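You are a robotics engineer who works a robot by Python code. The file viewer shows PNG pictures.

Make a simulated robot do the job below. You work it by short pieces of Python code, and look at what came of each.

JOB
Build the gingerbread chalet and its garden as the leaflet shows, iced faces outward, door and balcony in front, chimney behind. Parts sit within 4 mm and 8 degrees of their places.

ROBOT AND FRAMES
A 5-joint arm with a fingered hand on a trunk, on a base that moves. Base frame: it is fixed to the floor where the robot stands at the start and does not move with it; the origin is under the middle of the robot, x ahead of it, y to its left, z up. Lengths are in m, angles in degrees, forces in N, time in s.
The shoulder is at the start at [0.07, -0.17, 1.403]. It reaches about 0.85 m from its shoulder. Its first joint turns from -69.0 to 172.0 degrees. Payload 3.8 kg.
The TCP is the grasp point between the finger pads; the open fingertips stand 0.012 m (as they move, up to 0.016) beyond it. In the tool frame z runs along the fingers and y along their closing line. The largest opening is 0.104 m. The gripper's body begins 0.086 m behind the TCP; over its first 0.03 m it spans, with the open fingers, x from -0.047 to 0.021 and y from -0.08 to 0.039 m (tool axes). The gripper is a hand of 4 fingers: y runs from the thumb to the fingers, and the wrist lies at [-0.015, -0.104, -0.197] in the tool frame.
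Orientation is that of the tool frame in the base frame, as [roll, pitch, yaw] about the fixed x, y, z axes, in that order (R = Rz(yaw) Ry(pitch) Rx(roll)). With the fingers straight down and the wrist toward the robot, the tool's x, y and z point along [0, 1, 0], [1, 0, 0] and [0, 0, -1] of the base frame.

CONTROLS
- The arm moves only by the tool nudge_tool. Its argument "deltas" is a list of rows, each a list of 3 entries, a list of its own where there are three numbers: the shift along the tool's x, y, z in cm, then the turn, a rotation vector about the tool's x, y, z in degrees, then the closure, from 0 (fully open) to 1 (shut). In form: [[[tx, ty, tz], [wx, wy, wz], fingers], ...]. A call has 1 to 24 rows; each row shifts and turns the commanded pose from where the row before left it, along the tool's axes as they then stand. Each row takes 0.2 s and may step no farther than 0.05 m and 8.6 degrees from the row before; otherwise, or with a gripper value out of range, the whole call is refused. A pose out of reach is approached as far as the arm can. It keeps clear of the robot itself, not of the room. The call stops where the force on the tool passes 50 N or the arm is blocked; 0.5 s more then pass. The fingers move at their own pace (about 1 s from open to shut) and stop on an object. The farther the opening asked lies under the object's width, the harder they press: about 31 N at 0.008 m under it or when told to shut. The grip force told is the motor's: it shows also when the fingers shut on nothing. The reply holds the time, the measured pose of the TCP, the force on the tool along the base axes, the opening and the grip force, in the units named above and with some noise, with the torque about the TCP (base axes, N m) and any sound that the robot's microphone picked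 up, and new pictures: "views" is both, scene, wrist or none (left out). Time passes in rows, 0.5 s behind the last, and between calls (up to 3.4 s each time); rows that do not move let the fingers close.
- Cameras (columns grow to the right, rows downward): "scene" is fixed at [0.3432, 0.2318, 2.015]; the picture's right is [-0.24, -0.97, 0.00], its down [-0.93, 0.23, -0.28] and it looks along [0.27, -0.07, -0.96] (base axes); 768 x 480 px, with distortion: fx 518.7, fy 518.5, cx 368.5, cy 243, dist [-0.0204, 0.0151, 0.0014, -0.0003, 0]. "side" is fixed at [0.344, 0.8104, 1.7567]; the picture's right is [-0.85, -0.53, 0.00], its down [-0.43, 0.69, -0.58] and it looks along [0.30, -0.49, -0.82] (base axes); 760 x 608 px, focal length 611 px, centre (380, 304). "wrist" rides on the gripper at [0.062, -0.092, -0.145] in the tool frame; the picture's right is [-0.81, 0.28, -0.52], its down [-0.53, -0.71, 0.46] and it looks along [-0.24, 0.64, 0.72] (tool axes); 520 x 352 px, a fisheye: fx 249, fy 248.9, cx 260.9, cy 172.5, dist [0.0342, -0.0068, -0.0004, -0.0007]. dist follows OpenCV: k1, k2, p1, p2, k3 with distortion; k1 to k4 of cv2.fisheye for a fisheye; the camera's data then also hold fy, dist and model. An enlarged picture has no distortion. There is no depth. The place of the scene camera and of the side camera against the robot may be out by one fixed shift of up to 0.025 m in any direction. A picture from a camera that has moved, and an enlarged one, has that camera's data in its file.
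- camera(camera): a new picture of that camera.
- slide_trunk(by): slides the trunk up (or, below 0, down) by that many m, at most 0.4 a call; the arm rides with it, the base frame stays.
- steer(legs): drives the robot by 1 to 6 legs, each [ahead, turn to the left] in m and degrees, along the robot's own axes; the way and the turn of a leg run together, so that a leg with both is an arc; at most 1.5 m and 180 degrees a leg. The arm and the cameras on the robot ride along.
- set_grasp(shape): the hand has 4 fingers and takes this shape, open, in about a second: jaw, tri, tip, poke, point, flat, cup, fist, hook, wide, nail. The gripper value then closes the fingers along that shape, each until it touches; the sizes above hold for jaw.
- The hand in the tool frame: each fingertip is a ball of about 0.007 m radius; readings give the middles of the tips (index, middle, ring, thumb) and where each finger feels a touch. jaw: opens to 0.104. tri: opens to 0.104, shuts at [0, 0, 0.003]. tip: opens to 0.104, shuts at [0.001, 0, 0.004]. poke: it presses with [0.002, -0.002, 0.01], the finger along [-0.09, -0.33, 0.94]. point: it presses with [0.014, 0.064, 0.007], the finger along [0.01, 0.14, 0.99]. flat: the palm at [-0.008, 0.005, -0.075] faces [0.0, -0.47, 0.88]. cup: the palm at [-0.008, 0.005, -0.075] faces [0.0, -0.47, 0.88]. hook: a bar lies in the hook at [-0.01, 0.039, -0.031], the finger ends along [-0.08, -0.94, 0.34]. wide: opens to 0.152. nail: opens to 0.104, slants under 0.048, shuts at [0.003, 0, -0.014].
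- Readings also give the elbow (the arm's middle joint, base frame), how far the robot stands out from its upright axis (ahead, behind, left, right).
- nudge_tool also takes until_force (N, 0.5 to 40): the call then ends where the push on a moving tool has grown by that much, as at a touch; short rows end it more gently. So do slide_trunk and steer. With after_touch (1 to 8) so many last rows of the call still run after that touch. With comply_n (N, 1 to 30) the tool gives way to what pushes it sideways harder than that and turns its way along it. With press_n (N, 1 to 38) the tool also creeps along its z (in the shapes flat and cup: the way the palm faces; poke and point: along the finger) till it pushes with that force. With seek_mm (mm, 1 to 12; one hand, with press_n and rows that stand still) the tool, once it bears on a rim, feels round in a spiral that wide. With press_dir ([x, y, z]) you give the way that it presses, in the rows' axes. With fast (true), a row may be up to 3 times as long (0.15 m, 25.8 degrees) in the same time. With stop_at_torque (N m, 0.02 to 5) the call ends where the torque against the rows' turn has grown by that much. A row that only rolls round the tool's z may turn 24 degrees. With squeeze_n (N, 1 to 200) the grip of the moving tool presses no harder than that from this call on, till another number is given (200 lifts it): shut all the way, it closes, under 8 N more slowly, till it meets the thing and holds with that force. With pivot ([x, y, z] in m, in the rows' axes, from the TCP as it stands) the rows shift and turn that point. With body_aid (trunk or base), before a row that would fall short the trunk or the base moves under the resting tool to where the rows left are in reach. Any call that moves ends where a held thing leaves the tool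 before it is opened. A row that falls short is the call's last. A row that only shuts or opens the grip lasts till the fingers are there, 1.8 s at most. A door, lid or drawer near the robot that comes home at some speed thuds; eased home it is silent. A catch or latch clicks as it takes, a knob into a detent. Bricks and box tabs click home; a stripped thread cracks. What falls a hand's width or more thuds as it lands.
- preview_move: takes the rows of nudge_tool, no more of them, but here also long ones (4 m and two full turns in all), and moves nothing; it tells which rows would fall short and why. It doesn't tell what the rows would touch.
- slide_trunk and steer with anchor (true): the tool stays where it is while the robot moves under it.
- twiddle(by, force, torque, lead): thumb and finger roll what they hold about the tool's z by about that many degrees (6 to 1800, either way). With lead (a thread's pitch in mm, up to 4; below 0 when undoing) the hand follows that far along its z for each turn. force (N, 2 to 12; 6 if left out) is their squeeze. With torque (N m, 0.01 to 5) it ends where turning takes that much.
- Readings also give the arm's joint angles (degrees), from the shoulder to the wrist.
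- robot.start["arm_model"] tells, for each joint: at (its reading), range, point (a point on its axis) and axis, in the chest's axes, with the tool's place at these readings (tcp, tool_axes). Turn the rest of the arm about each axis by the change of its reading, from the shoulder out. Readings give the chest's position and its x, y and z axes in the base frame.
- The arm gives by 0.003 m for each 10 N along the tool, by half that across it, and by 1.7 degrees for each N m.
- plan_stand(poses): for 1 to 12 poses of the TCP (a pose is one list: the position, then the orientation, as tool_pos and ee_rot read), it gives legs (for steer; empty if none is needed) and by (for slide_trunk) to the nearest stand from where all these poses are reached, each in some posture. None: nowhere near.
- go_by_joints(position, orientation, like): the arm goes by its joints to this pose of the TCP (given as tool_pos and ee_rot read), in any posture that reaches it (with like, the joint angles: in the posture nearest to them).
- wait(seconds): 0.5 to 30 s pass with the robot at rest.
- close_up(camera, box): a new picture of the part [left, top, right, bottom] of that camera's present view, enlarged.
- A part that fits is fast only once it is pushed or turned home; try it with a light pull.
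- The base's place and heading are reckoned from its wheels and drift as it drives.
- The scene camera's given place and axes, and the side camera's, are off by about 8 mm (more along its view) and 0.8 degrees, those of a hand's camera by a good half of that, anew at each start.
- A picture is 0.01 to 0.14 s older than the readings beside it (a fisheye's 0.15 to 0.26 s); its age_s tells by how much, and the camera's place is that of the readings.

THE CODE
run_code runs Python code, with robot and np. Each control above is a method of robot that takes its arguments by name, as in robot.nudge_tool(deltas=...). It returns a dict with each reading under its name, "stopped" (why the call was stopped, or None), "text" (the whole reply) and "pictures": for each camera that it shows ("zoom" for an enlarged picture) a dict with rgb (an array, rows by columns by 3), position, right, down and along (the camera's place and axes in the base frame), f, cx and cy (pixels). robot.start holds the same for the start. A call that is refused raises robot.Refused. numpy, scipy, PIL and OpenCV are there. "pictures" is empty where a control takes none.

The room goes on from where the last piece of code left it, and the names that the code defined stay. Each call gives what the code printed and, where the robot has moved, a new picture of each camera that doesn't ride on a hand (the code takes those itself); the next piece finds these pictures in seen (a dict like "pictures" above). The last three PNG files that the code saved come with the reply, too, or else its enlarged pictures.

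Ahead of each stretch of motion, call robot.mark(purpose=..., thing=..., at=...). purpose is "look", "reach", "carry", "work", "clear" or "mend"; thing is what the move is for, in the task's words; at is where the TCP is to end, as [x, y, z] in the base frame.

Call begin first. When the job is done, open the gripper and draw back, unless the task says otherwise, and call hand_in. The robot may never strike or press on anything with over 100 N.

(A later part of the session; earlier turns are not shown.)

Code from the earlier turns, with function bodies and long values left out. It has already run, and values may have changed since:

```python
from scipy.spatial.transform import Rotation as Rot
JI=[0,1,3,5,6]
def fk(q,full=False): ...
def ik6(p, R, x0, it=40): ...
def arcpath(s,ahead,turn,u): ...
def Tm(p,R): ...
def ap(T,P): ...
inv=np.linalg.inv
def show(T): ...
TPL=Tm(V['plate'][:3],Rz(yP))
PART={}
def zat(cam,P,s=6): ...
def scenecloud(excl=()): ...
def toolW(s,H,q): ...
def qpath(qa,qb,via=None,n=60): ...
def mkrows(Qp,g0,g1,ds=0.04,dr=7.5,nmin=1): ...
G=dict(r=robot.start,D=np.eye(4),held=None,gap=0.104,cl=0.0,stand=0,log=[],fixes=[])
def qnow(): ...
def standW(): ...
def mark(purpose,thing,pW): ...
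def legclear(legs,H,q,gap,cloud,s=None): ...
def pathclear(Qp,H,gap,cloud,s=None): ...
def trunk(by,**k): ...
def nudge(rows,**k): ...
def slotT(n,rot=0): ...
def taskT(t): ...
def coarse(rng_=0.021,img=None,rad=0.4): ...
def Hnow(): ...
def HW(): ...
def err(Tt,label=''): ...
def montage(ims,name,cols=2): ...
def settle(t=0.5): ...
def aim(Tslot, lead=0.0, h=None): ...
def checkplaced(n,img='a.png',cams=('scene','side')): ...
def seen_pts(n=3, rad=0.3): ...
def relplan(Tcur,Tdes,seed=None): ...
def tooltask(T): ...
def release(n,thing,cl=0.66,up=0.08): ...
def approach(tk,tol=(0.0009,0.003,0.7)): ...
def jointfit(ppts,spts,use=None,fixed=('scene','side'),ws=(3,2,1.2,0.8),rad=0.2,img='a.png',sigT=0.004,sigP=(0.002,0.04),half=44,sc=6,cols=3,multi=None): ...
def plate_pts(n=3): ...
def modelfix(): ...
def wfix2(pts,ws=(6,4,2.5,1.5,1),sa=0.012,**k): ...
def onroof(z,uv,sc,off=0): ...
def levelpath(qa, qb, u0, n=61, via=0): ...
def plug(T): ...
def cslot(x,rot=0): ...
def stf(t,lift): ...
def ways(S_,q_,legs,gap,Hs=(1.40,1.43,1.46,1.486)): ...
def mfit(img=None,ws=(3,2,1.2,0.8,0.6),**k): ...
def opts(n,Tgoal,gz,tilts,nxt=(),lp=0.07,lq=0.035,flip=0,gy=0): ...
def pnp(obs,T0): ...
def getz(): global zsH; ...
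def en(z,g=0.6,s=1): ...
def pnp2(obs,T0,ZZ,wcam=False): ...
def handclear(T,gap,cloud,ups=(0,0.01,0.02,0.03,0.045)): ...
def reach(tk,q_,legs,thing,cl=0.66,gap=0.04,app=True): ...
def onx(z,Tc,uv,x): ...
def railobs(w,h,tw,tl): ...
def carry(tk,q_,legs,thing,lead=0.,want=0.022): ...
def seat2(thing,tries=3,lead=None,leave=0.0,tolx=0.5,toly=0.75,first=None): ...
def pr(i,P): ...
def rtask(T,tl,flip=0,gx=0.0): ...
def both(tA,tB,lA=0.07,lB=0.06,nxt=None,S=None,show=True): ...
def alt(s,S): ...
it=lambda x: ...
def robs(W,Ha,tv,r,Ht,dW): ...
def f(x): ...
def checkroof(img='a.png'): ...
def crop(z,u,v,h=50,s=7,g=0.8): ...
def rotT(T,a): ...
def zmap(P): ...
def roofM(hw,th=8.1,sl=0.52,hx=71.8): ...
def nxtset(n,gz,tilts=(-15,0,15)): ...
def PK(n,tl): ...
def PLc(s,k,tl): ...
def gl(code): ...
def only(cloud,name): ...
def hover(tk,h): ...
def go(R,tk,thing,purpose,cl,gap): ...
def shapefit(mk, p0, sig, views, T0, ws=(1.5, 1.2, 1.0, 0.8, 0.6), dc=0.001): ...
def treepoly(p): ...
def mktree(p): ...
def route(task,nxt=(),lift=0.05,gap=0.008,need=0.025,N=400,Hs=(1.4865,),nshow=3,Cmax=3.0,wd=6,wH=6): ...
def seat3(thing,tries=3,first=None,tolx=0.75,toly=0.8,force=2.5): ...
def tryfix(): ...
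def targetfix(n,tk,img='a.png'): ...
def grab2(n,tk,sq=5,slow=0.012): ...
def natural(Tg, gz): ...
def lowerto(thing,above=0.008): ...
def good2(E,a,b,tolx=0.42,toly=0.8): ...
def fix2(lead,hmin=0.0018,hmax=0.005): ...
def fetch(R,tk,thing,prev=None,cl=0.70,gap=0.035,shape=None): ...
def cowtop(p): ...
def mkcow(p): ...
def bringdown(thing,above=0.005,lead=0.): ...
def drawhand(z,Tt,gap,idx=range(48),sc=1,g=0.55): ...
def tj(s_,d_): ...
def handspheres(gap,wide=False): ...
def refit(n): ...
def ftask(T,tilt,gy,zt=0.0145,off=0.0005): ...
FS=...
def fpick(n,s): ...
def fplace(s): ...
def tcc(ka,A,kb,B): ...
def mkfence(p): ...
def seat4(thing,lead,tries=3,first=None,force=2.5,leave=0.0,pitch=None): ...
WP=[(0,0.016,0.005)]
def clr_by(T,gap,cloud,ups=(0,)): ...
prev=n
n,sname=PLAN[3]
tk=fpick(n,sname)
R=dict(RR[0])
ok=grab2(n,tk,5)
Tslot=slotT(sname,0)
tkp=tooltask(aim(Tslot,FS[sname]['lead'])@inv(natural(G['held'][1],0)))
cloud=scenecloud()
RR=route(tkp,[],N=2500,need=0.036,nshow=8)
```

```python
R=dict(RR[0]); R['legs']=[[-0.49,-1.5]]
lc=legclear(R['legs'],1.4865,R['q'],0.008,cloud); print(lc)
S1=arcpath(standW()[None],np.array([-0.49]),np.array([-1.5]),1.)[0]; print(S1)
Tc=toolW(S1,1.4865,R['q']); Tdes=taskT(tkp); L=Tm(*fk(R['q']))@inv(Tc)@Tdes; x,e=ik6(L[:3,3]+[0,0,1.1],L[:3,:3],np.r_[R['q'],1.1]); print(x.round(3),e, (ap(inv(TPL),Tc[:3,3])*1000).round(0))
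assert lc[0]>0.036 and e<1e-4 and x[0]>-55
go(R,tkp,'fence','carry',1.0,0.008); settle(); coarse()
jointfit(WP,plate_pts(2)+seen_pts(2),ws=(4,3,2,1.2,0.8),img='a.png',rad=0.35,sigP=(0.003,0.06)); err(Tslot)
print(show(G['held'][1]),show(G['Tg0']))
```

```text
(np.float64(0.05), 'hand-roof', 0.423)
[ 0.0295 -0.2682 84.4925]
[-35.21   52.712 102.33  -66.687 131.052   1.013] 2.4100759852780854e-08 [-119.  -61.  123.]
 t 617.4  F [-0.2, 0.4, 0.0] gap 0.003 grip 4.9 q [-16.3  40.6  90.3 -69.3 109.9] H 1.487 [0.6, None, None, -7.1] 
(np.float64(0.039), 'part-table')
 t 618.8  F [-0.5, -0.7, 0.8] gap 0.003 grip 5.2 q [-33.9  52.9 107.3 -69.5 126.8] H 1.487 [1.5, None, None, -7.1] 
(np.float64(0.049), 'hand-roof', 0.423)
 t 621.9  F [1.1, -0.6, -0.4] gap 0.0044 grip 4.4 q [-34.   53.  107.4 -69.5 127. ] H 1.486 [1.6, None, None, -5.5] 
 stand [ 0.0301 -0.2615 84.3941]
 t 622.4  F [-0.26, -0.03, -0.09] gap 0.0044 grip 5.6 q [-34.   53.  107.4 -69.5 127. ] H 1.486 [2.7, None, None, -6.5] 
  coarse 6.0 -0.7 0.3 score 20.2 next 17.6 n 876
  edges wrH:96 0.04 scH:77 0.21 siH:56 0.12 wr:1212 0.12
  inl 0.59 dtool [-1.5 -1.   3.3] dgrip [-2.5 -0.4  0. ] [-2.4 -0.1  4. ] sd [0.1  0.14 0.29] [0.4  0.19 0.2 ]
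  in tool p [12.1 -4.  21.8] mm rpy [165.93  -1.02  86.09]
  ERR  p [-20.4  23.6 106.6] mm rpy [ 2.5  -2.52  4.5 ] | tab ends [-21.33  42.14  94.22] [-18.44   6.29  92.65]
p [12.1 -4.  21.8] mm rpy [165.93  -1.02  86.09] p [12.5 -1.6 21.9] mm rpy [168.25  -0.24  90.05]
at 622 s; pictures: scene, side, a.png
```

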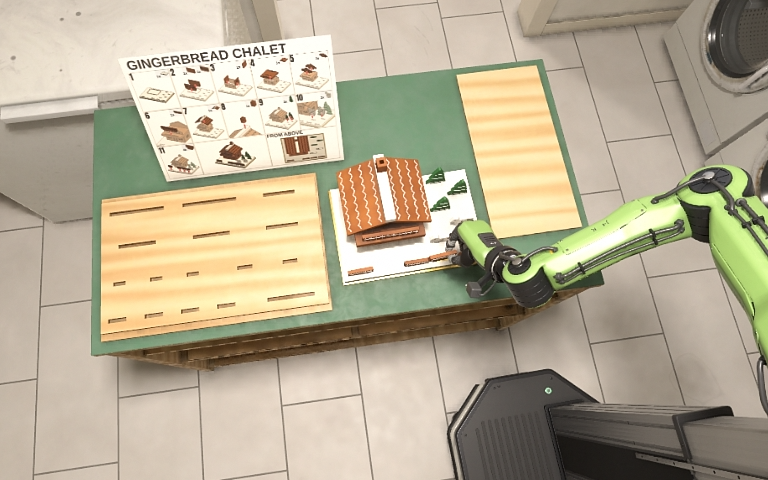

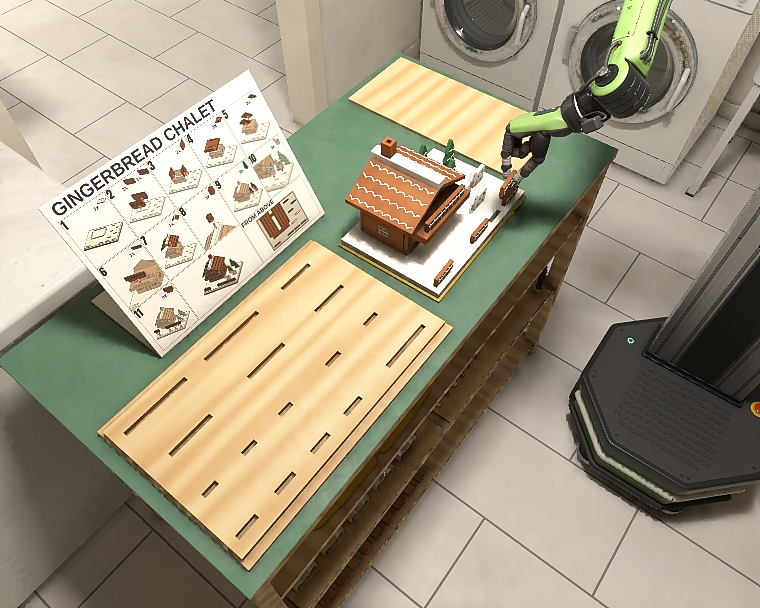

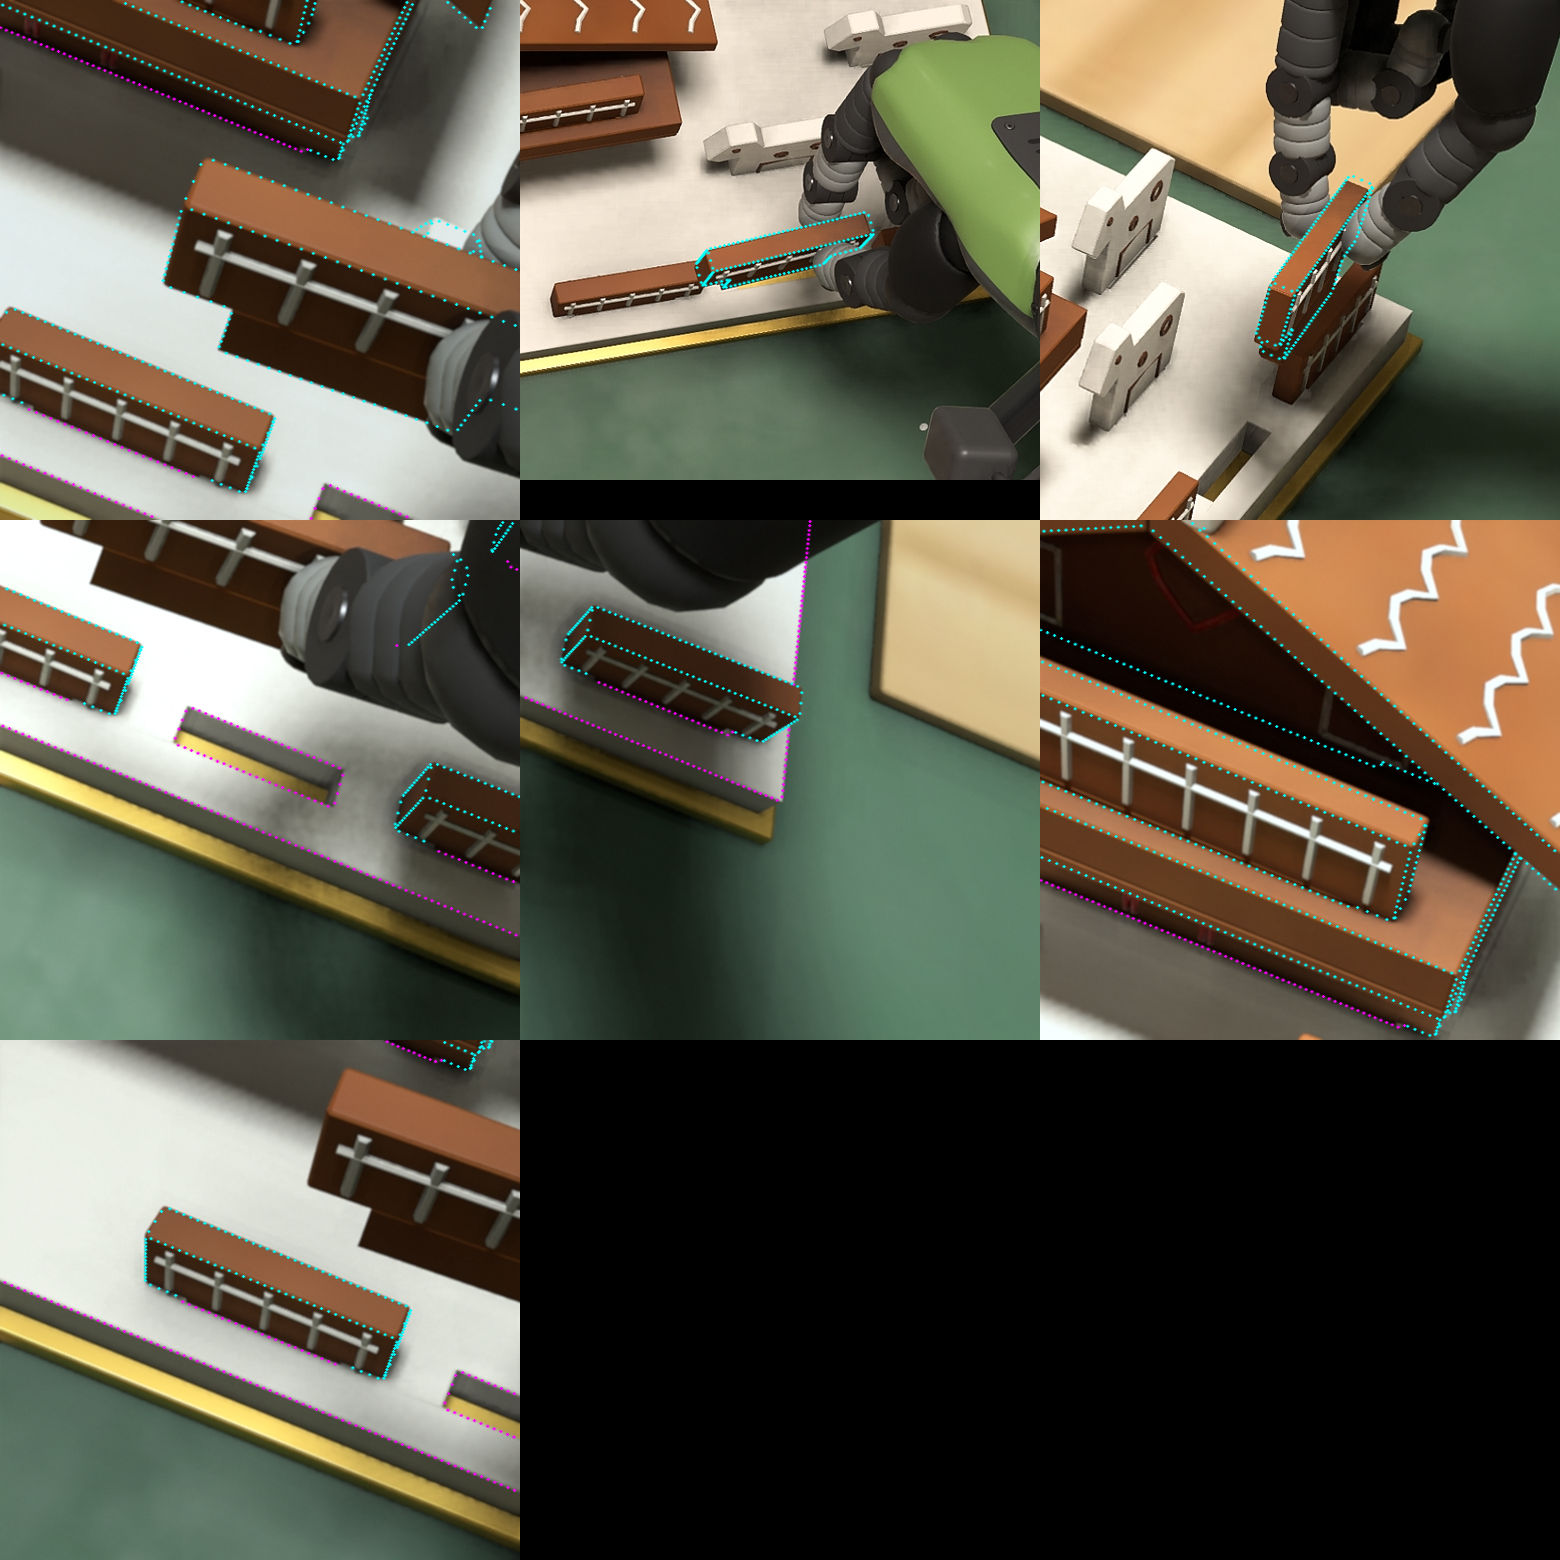

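```python
lead=5.5
Td_=aim(Tslot,lead)@inv(G['held'][1]); q1,dz=relplan(G['Tt'],Td_); print(q1,dz)
print(clr_by(Td_,0.008,cloud,ups=np.arange(0.002,0.1,0.004)))
pc=pathclear(qpath(qnow(),q1),HW(),0.008,scenecloud()); print(pc); assert pc[0]>0.015
E,a,b=bringdown('fence',0.007,lead)
print(clr_by(G['Tt'],0.008,cloud))
```

```text
[-37.7556  53.5329 101.9871 -61.7282 135.4009] -0.08311938011960307
{'cow1': (7.3, 6, 0.002), 'f4': (8.7, 37, 0.002)}
(np.float64(0.043), 'part-ceil')
  q1 [-37.8  53.5 102.  -61.7 135.4] dz -0.0831 (np.float64(5.8), np.int64(6), np.str_('cow1'))
 t 623.4  F [0.1, 0.1, 0.0] gap 0.0044 grip 5.1 q [-38.   53.8 102.1 -61.8 135.7] H 1.486 [2.6, None, None, -5.5] 
 t 624.7  F [0.0, -0.2, -0.5] gap 0.0042 grip 4.7 q [-37.8  53.6 101.9 -61.7 135.5] H 1.423 [2.1, None, None, -6.3] 
 t 625.2  F [0.14, 0.33, 0.08] gap 0.0008 grip 5.1 q [-37.8  53.5 101.9 -61.7 135.4] H 1.423 [2.8, None, None, -6.1] 
  edges wrH:86 0.06 scH:107 0.08 siH:115 0.07 wr:341 0.06
  inl 0.73 dtool [ 0.1 -1.9 -1.8] dgrip [-0.7  0.  -1.8] [-0.4  1.3  0.4] sd [0.1  0.16 0.24] [0.35 0.18 0.19]
  in tool p [11.6 -4.7 23.5] mm rpy [165.56  -2.43  86.01]
  ERR  p [ 0.1 -0.8 18.2] mm rpy [5.11 1.1  0.54] | tab ends [-0.28 18.33  6.71] [ -0.   -17.53   3.5 ]
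{'cow1': (14.3, 3, 0.0), 'f4': (12.9, 36, 0.0)}
at 625 s; pictures: scene, side, a.png
```

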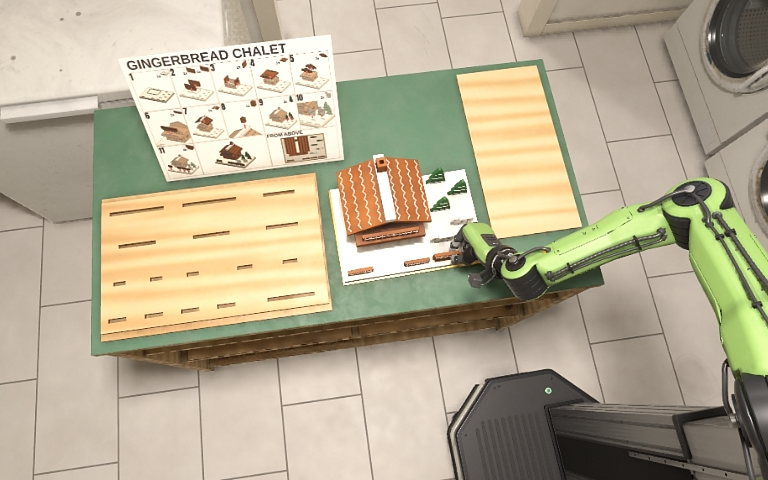

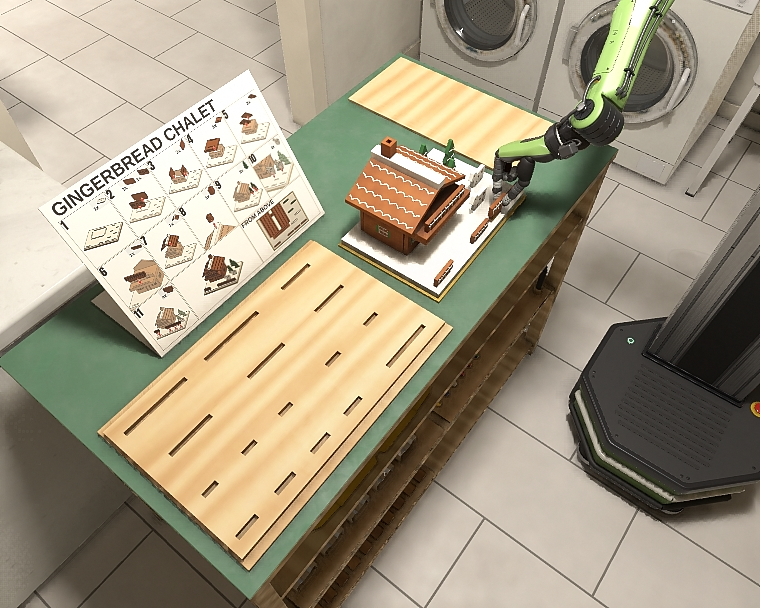

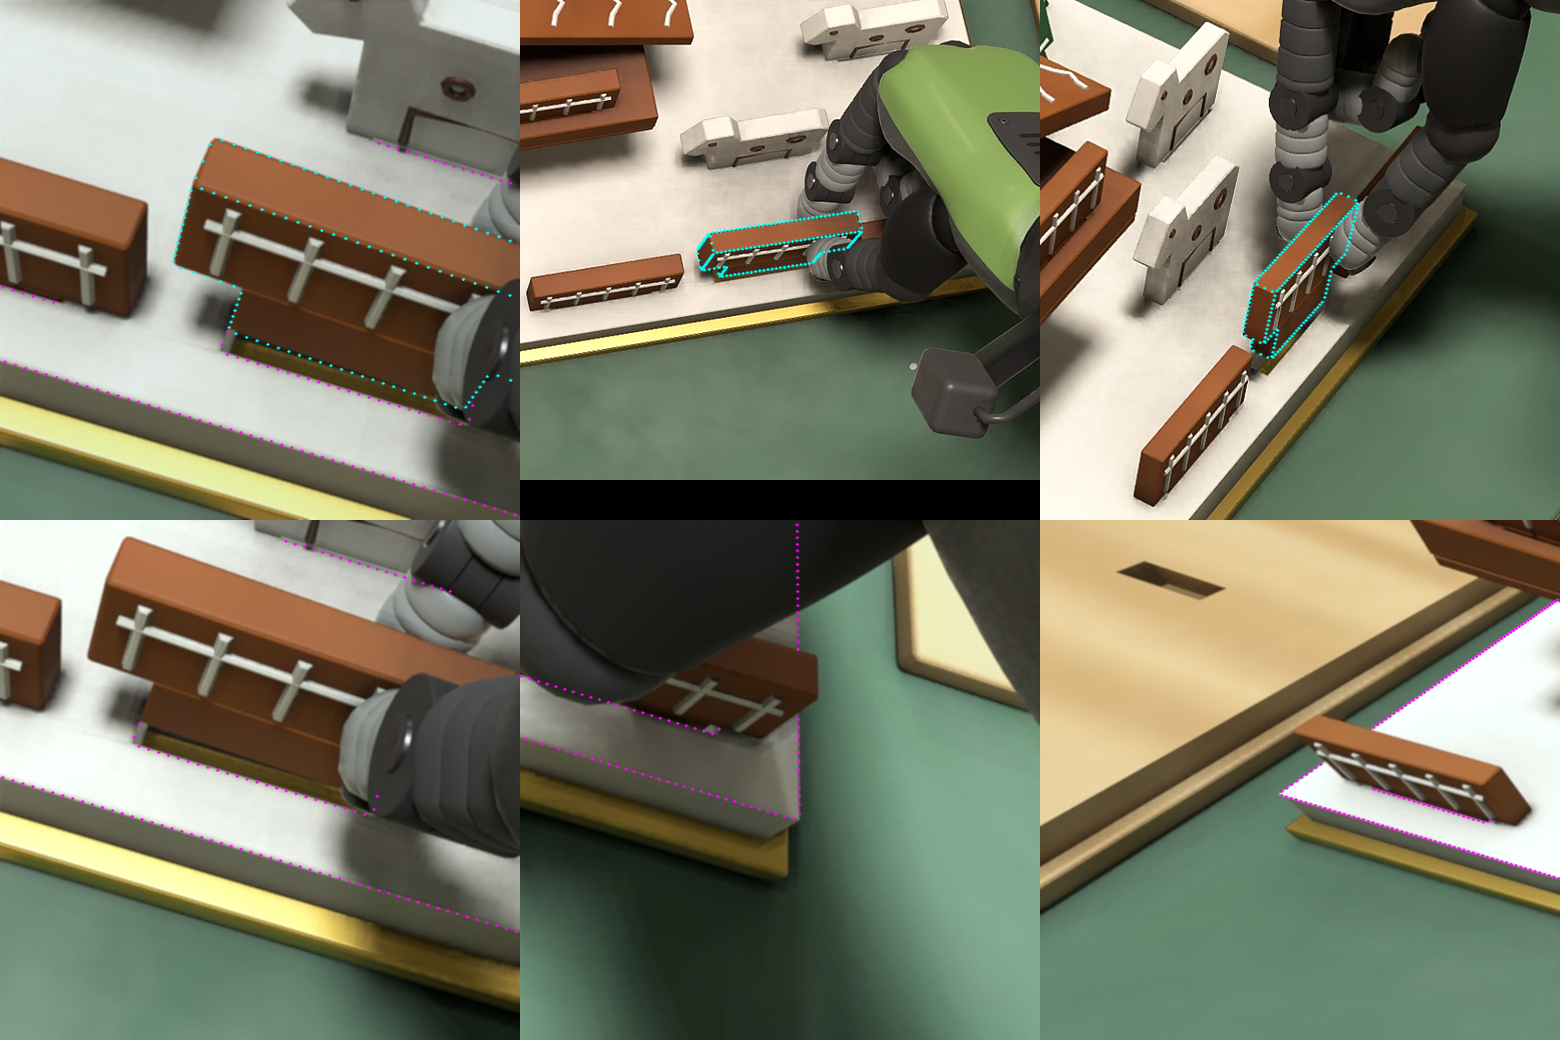

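```python
USE=('plate',); SP=[]
ok=seat4('fence',lead,2,None,leave=0.0028); print(ok)
print(clr_by(G['Tt'],0.008,cloud),clr_by(G['Tt'],0.024,cloud,ups=np.arange(0,0.1,0.004)))
c=ap(G['Tt'],[0,0.02,-0.02]); zs=[zat(cn,c) for cn in ('scene','side')]
montage([drawhand(z,G['Tt'],0.008,idx=[]) for z in zs],'b.png')
```

```text
edges wrH:84 0.06 scH:106 0.06 siH:117 0.09 wr:265 0.06
  inl 0.73 dtool [-0.  0.  0.] dgrip [ 0.  -0.  -0.1] [ 0. -0. -0.] sd [0.1  0.18 0.25] [0.35 0.18 0.19]
  in tool p [11.6 -4.7 23.5] mm rpy [165.59  -2.41  86.01]
  ERR  p [ 0.1 -0.8 18.2] mm rpy [5.13 1.08 0.52] | tab ends [-0.28 18.33  6.68] [ -0.02 -17.53   3.46]
 t 626.8  F [-0.1, 0.4, 1.5] gap 0.0008 grip 4.7 q [-37.7  53.3 101.6 -61.5 135.3] H 1.408 [0.6, None, None, -6.0] 
  sank 15.0 of 18.2
  edges wrH:71 0.05 scH:62 0.11 siH:76 0.10 wr:227 0.03
  inl 0.60 dtool [ 1.7  3.2 -1.6] dgrip [-1.2  0.1  2.7] [ 1.  -0.7  0.3] sd [0.22 0.44 0.33] [0.61 0.5  0.31]
  in tool p [12.3 -5.9 20.9] mm rpy [166.62  -1.75  85.54]
  ERR  p [0.2 1.2 3.2] mm rpy [6.27 0.52 0.79] | tab ends [-0.18 20.57 -7.92] [  0.27 -15.21 -11.85]
True
{'cow1': (6.0, 5, 0.0), 'f4': (9.5, 37, 0.0)} {'cow1': (0.7, 5, 0.0), 'f4': (13.2, 37, 0.0)}
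at 627 s; pictures: scene, side, z.png, b.png
```

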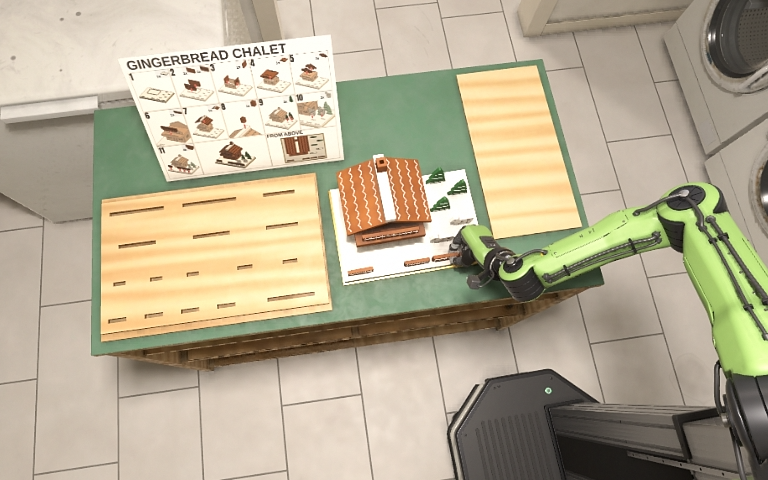

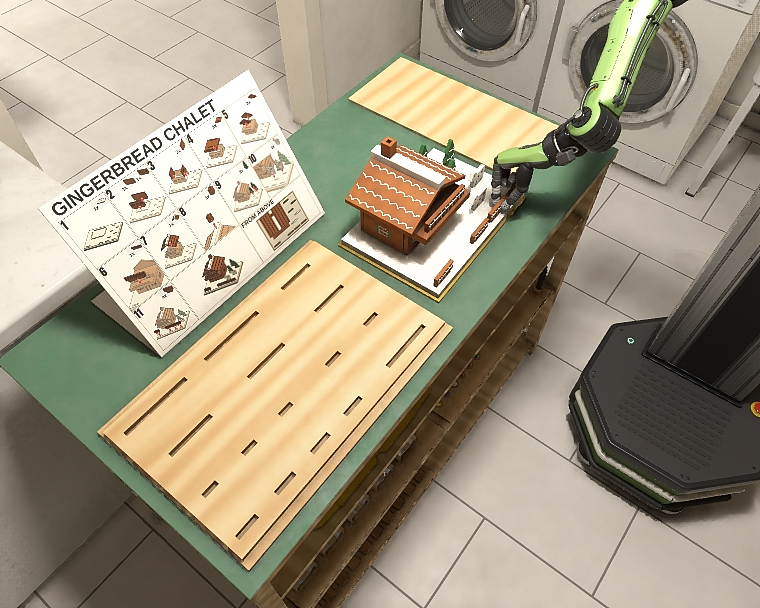

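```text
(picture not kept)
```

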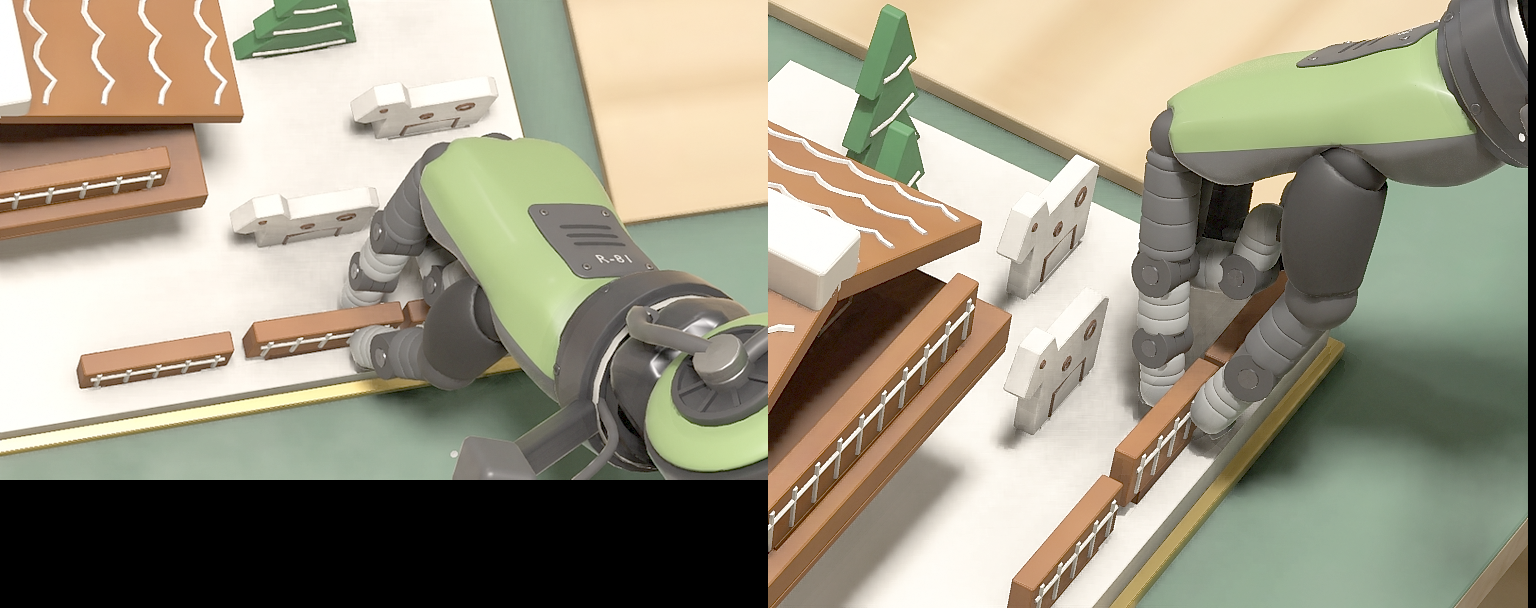

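```python
release(n,'fence',0.85)
print(G['r']['fingertips'],G['r'].get('touch'))
c=ap(G['Tt'],[0,0.02,-0.02]); zs=[zat(cn,c) for cn in ('scene','side')]
montage([drawhand(z,G['Tt'],0.008,idx=[]) for z in zs],'b.png')
```

```text
t 628.3  F [0.03, 0.17, -0.01] gap 0.0174 grip 0.1 q [-37.4  53.1 101.5 -61.6 134.9] H 1.408  
[[0.0009, 0.015, 0.0044], [-0.0082, -0.0041, -0.0492], [-0.025, -0.0067, -0.0567], [-0.0001, -0.0159, 0.0024]] None
at 628 s; pictures: scene, side, b.png
```

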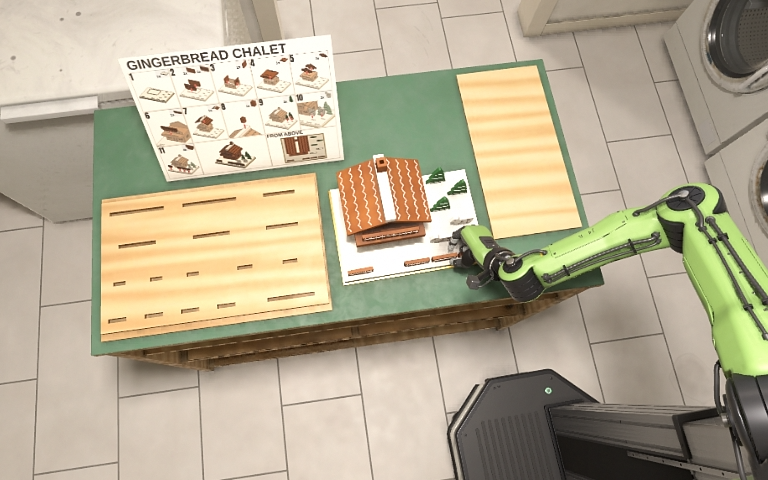

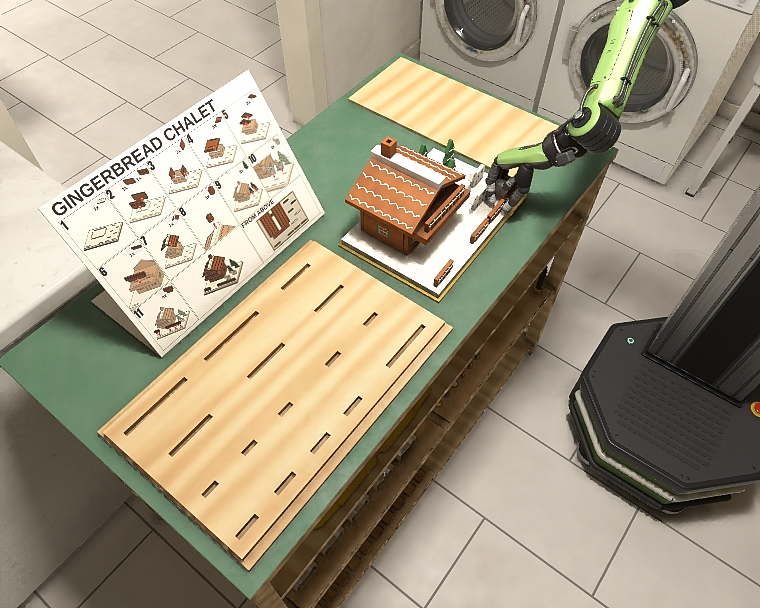

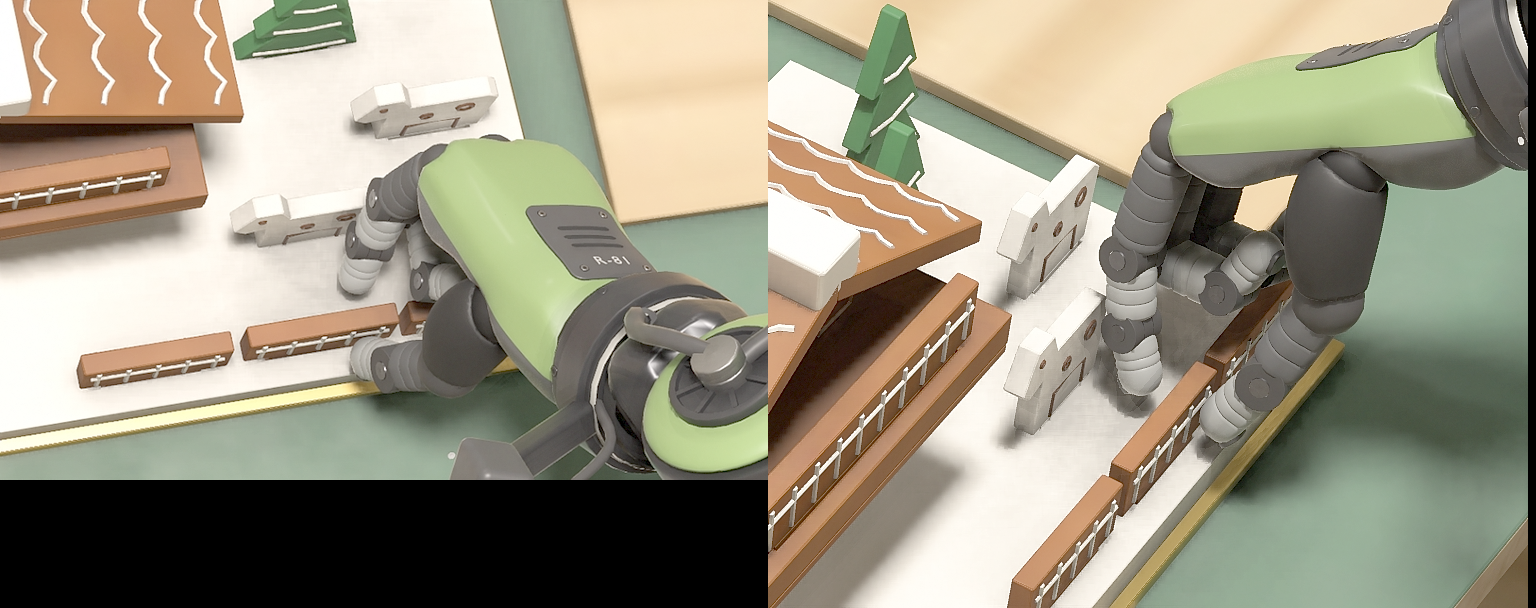

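```python
from scipy.optimize import minimize
cloud=scenecloud(); q0=qnow(); s0=standW(); H1=1.4865
T0=toolW(s0,H1,q0); print(T0[:3,3])
goal=T0[:3,3]+np.array([-0.12,-0.06,0.07])
def cost(q):
    T=toolW(s0,H1,q); return np.sum((T[:3,3]-goal)**2)*1e4+np.sum((q-q0)**2)*0.004+np.degrees(Rot.from_matrix(T[:3,:3]@T0[:3,:3].T).magnitude())**2*0.01
res=minimize(cost,q0); qe=res.x; Te=toolW(s0,H1,qe); print(qe.round(1),Te[:3,3],np.degrees(Rot.from_matrix(Te[:3,:3]@T0[:3,:3].T).magnitude()))
Qp=qpath(q0,qe); print(pathclear(Qp,H1,0.104,cloud), np.array([toolW(s0,H1,q)[:3,3] for q in Qp[::max(1,len(Qp)//6)]]).round(3))
print(robot.start['arm_model'] if 0 else '')
rows=mkrows(Qp,0.85,0.0); print(len(rows)); print(robot.preview_move(deltas=rows)['text'])
```

```text
[0.4924 0.1488 1.1124]
[-30.5  48.9 136.2 -99.5 128.9] [0.367  0.0985 1.1715] 8.649225215838129
(np.float64(0.184), 'hand-roof') [[0.492 0.149 1.112]
 [0.469 0.143 1.117]
 [0.447 0.137 1.124]
 [0.424 0.129 1.133]
 [0.403 0.12  1.144]
 [0.384 0.109 1.158]]

5
would fall short: row 4 (row 4: the arm can't take that pose from this posture; short by 0.04 m and 3.0 degrees; no clear posture reaches the last pose from here; with body_aid the robot looks for a place from which the rows are in reach)
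fingertips at the last pose, as now bent (base frame): [[0.552, 0.041, 0.984], [0.522, 0.024, 1.03], [0.515, 0.007, 1.031], [0.522, 0.047, 0.981]]
at 628 s; pictures: scene, side
```

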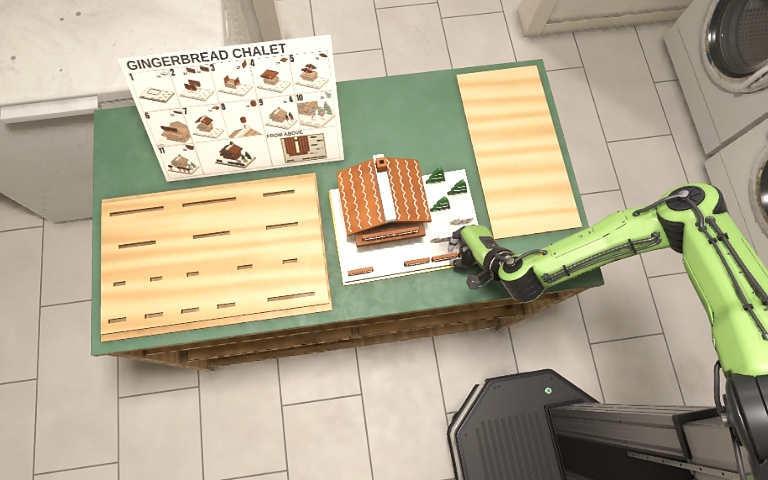

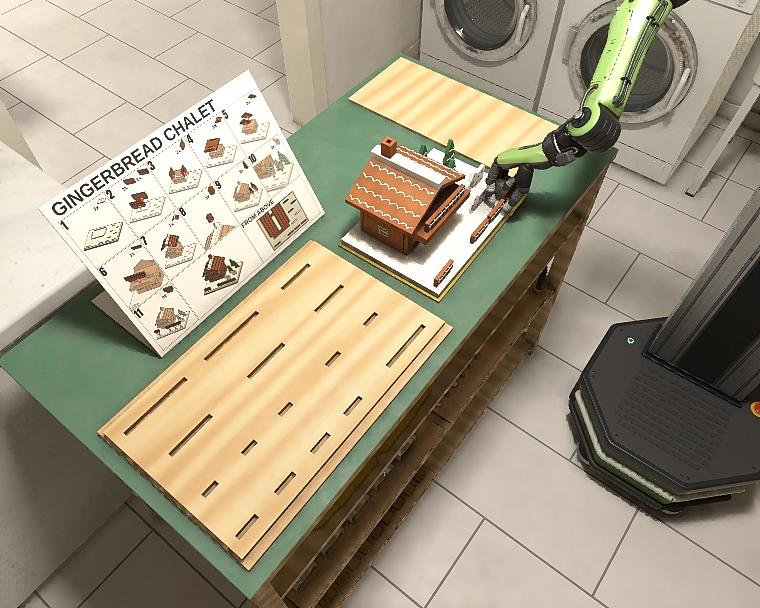

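```python
q0=np.array(robot.start['arm_model']['at'])[JI]; print(q0)
import types,dis
mine={'s0','H1','T0','goal','cost','res','qe','Te','Qp','rows','S1','Tc','Tdes','L','lc','hs','A','B','T','pit','c','x','e','minimize'}
def gl(code):
    s={i.argval for i in dis.get_instructions(code) if i.opname=='LOAD_GLOBAL'}
    for k in code.co_consts:
        if isinstance(k,types.CodeType): s|=gl(k)
    return s
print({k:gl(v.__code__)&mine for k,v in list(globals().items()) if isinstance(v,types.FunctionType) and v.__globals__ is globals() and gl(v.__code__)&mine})
def plan_out():
    qa=qnow(); s=standW(); H=1.4865; Ta=toolW(s,H,qa); print('now',toolW(s,HW(),qa)[:3,3],G['Tt'][:3,3])
    g=Ta[:3,3]+np.array([-0.10,-0.07,0.06])
    def f(q):
        T=toolW(s,H,q); return np.sum((T[:3,3]-g)**2)*1e4+np.sum((q-qa)**2)*0.006+np.degrees(Rot.from_matrix(T[:3,:3]@Ta[:3,:3].T).magnitude())**2*0.01
    q=minimize(f,qa).x; T=toolW(s,H,q); print(q.round(1),T[:3,3],np.degrees(Rot.from_matrix(T[:3,:3]@Ta[:3,:3].T).magnitude()))
    Q=qpath(qa,q); print(pathclear(Q,H,0.104,scenecloud()),pathclear(Q[-1:],H,0.104,scenecloud())); print(np.array([toolW(s,H,u)[:3,3] for u in Q[::max(1,len(Q)//6)]]).round(3))
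    rw=mkrows(Q,0.85,0.0); print(len(rw)); print(robot.preview_move(deltas=rw)['text'])
    return q,T
q_out,T_out=plan_out()
```

```text
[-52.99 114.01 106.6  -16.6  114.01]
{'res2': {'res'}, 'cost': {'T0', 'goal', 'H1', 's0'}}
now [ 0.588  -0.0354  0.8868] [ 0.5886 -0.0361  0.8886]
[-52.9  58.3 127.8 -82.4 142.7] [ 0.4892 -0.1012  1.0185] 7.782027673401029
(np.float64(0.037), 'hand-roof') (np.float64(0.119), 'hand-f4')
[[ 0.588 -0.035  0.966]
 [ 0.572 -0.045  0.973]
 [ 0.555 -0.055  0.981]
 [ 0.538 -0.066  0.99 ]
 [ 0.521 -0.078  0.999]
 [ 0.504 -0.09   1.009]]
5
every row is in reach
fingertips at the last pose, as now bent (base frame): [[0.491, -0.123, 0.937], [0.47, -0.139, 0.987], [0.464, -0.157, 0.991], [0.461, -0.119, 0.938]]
at 628 s; pictures: scene, side
```

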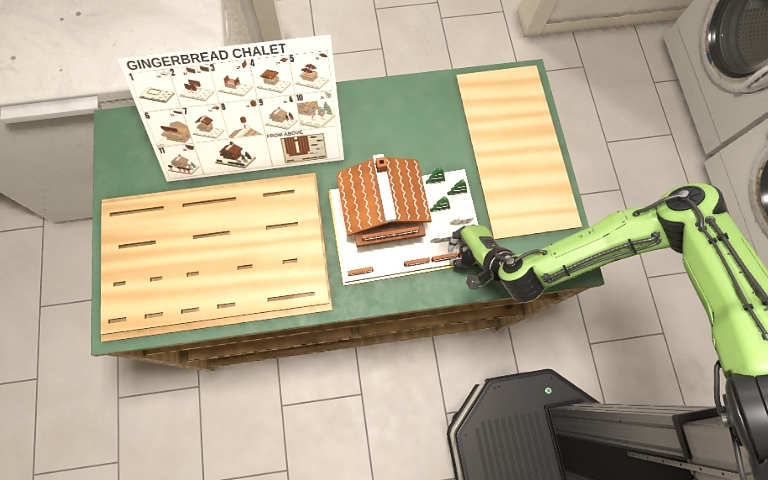

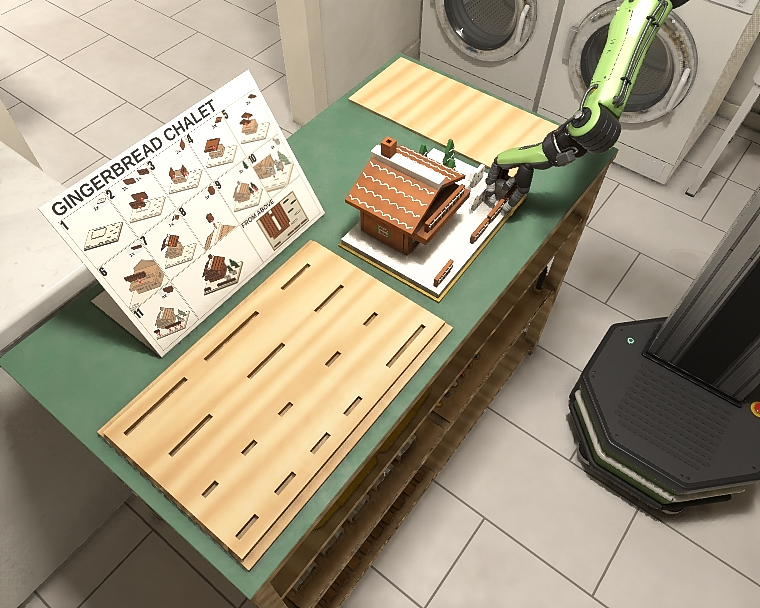

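```python
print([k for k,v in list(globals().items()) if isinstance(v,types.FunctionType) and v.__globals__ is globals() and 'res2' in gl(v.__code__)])
mark('clear','fence',T_out[:3,3])
r=trunk(1.4865-Hnow()); assert not r['stopped']
r=nudge(mkrows(qpath(qnow(),q_out),0.85,0.0)); print(r['stopped'])
```

```text
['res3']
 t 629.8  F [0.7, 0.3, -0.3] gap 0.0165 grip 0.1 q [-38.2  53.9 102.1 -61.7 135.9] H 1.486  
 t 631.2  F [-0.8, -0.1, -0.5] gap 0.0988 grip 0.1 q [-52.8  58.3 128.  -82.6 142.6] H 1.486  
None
at 631 s; pictures: scene, side
```

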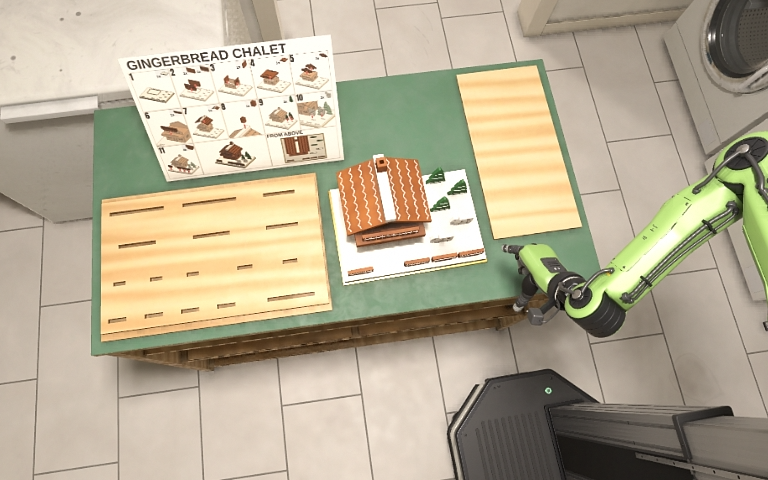

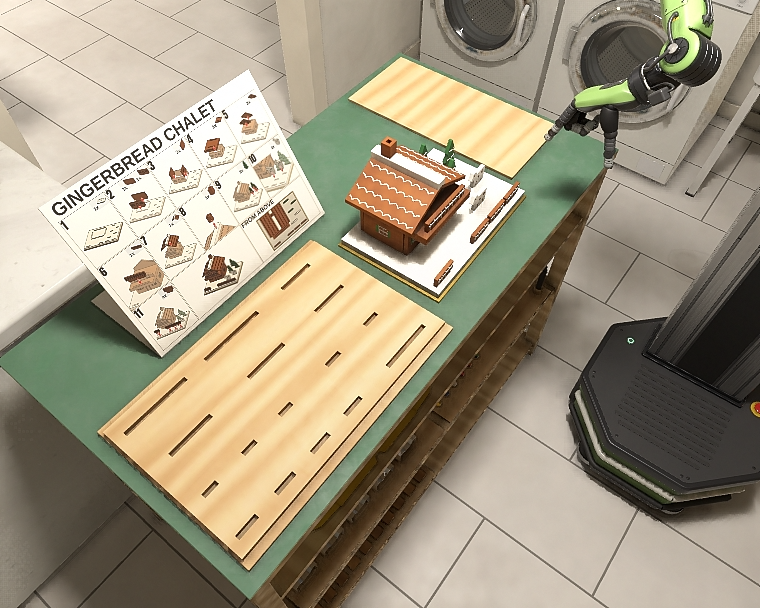

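```python
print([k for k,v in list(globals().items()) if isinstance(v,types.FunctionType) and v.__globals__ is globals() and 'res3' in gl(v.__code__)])
for nm,p in PART.items():
    try:
        old=p['T'].copy(); print(nm,p['kind'],p['where'],(ap(inv(TPL),old[:3,3])*1000).round(1))
        if 'goal' in p:
            checkplaced(nm,None); p['Tlast']=p['T']; p['T']=old
    except Exception as ex: print(nm,'ERR',repr(ex))
from PIL import Image
z1=robot.close_up(camera='scene',box=[310,135,510,295])['pictures']['zoom']['rgb']; Image.fromarray(z1).resize((z1.shape[1]*2,z1.shape[0]*2),Image.LANCZOS).save('a.png')
z2=robot.close_up(camera='side',box=[320,120,545,305])['pictures']['zoom']['rgb']; Image.fromarray(z2).resize((z2.shape[1]*3//2,z2.shape[0]*3//2),Image.LANCZOS).save('b.png')
z3=robot.close_up(camera='scene',box=[205,115,345,185])['pictures']['zoom']['rgb']; Image.fromarray(z3).resize((z3.shape[1]*2,z3.shape[0]*2),Image.LANCZOS).save('c.png')
```

```text
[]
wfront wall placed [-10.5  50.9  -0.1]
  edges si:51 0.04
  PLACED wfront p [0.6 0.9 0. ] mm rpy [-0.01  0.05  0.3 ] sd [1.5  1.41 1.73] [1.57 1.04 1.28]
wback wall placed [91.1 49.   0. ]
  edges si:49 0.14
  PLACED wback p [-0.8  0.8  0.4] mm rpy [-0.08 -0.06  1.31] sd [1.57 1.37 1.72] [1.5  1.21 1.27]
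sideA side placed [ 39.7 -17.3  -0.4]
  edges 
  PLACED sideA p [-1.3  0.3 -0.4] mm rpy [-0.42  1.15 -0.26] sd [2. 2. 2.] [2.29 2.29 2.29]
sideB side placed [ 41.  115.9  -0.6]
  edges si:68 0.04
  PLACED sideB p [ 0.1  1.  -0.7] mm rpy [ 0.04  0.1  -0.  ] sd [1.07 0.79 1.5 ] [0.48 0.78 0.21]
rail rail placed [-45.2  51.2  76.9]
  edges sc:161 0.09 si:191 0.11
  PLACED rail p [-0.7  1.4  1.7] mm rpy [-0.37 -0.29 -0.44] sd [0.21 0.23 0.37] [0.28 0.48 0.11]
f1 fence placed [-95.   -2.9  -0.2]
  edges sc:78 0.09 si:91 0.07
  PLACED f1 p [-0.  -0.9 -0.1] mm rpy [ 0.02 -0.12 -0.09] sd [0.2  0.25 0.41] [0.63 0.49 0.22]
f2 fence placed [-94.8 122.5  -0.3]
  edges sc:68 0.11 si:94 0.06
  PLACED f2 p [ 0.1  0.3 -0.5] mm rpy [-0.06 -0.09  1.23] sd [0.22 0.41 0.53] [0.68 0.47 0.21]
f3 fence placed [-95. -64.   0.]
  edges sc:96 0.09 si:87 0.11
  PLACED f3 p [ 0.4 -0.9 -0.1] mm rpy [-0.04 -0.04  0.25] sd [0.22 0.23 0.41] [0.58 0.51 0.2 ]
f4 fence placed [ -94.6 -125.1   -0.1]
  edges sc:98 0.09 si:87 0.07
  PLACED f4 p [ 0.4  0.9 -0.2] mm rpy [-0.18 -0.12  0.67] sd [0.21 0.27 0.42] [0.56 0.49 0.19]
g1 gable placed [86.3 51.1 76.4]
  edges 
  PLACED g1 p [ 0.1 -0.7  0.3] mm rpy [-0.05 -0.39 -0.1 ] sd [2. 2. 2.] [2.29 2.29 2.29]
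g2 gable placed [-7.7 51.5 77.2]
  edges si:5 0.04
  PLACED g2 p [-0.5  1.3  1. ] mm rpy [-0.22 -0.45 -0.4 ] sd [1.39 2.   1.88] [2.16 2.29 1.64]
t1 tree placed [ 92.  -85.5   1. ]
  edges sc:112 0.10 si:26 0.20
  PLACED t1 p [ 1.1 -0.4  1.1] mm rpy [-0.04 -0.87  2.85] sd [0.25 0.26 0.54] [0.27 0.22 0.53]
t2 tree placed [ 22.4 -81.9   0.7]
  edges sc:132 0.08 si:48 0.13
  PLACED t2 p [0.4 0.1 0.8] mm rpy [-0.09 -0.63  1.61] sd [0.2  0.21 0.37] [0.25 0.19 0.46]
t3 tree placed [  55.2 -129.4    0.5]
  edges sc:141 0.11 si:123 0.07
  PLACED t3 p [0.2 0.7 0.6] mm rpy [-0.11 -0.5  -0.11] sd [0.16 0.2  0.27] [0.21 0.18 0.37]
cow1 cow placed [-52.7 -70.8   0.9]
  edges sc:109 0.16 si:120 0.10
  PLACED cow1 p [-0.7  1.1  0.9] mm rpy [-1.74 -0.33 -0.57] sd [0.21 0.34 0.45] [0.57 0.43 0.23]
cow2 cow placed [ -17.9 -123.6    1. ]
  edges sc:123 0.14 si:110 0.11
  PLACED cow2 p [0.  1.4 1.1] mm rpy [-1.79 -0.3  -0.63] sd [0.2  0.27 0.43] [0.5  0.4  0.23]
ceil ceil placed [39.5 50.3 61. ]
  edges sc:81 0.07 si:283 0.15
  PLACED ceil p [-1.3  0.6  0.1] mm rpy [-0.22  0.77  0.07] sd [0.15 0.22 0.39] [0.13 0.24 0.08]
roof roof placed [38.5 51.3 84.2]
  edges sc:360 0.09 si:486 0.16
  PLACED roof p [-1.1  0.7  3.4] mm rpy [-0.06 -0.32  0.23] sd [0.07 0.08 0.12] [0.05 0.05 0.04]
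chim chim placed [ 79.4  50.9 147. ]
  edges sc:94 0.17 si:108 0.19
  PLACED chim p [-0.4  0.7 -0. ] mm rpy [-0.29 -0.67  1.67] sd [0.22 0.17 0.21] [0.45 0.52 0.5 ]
at 631 s; pictures: a.png, b.png, c.png
```

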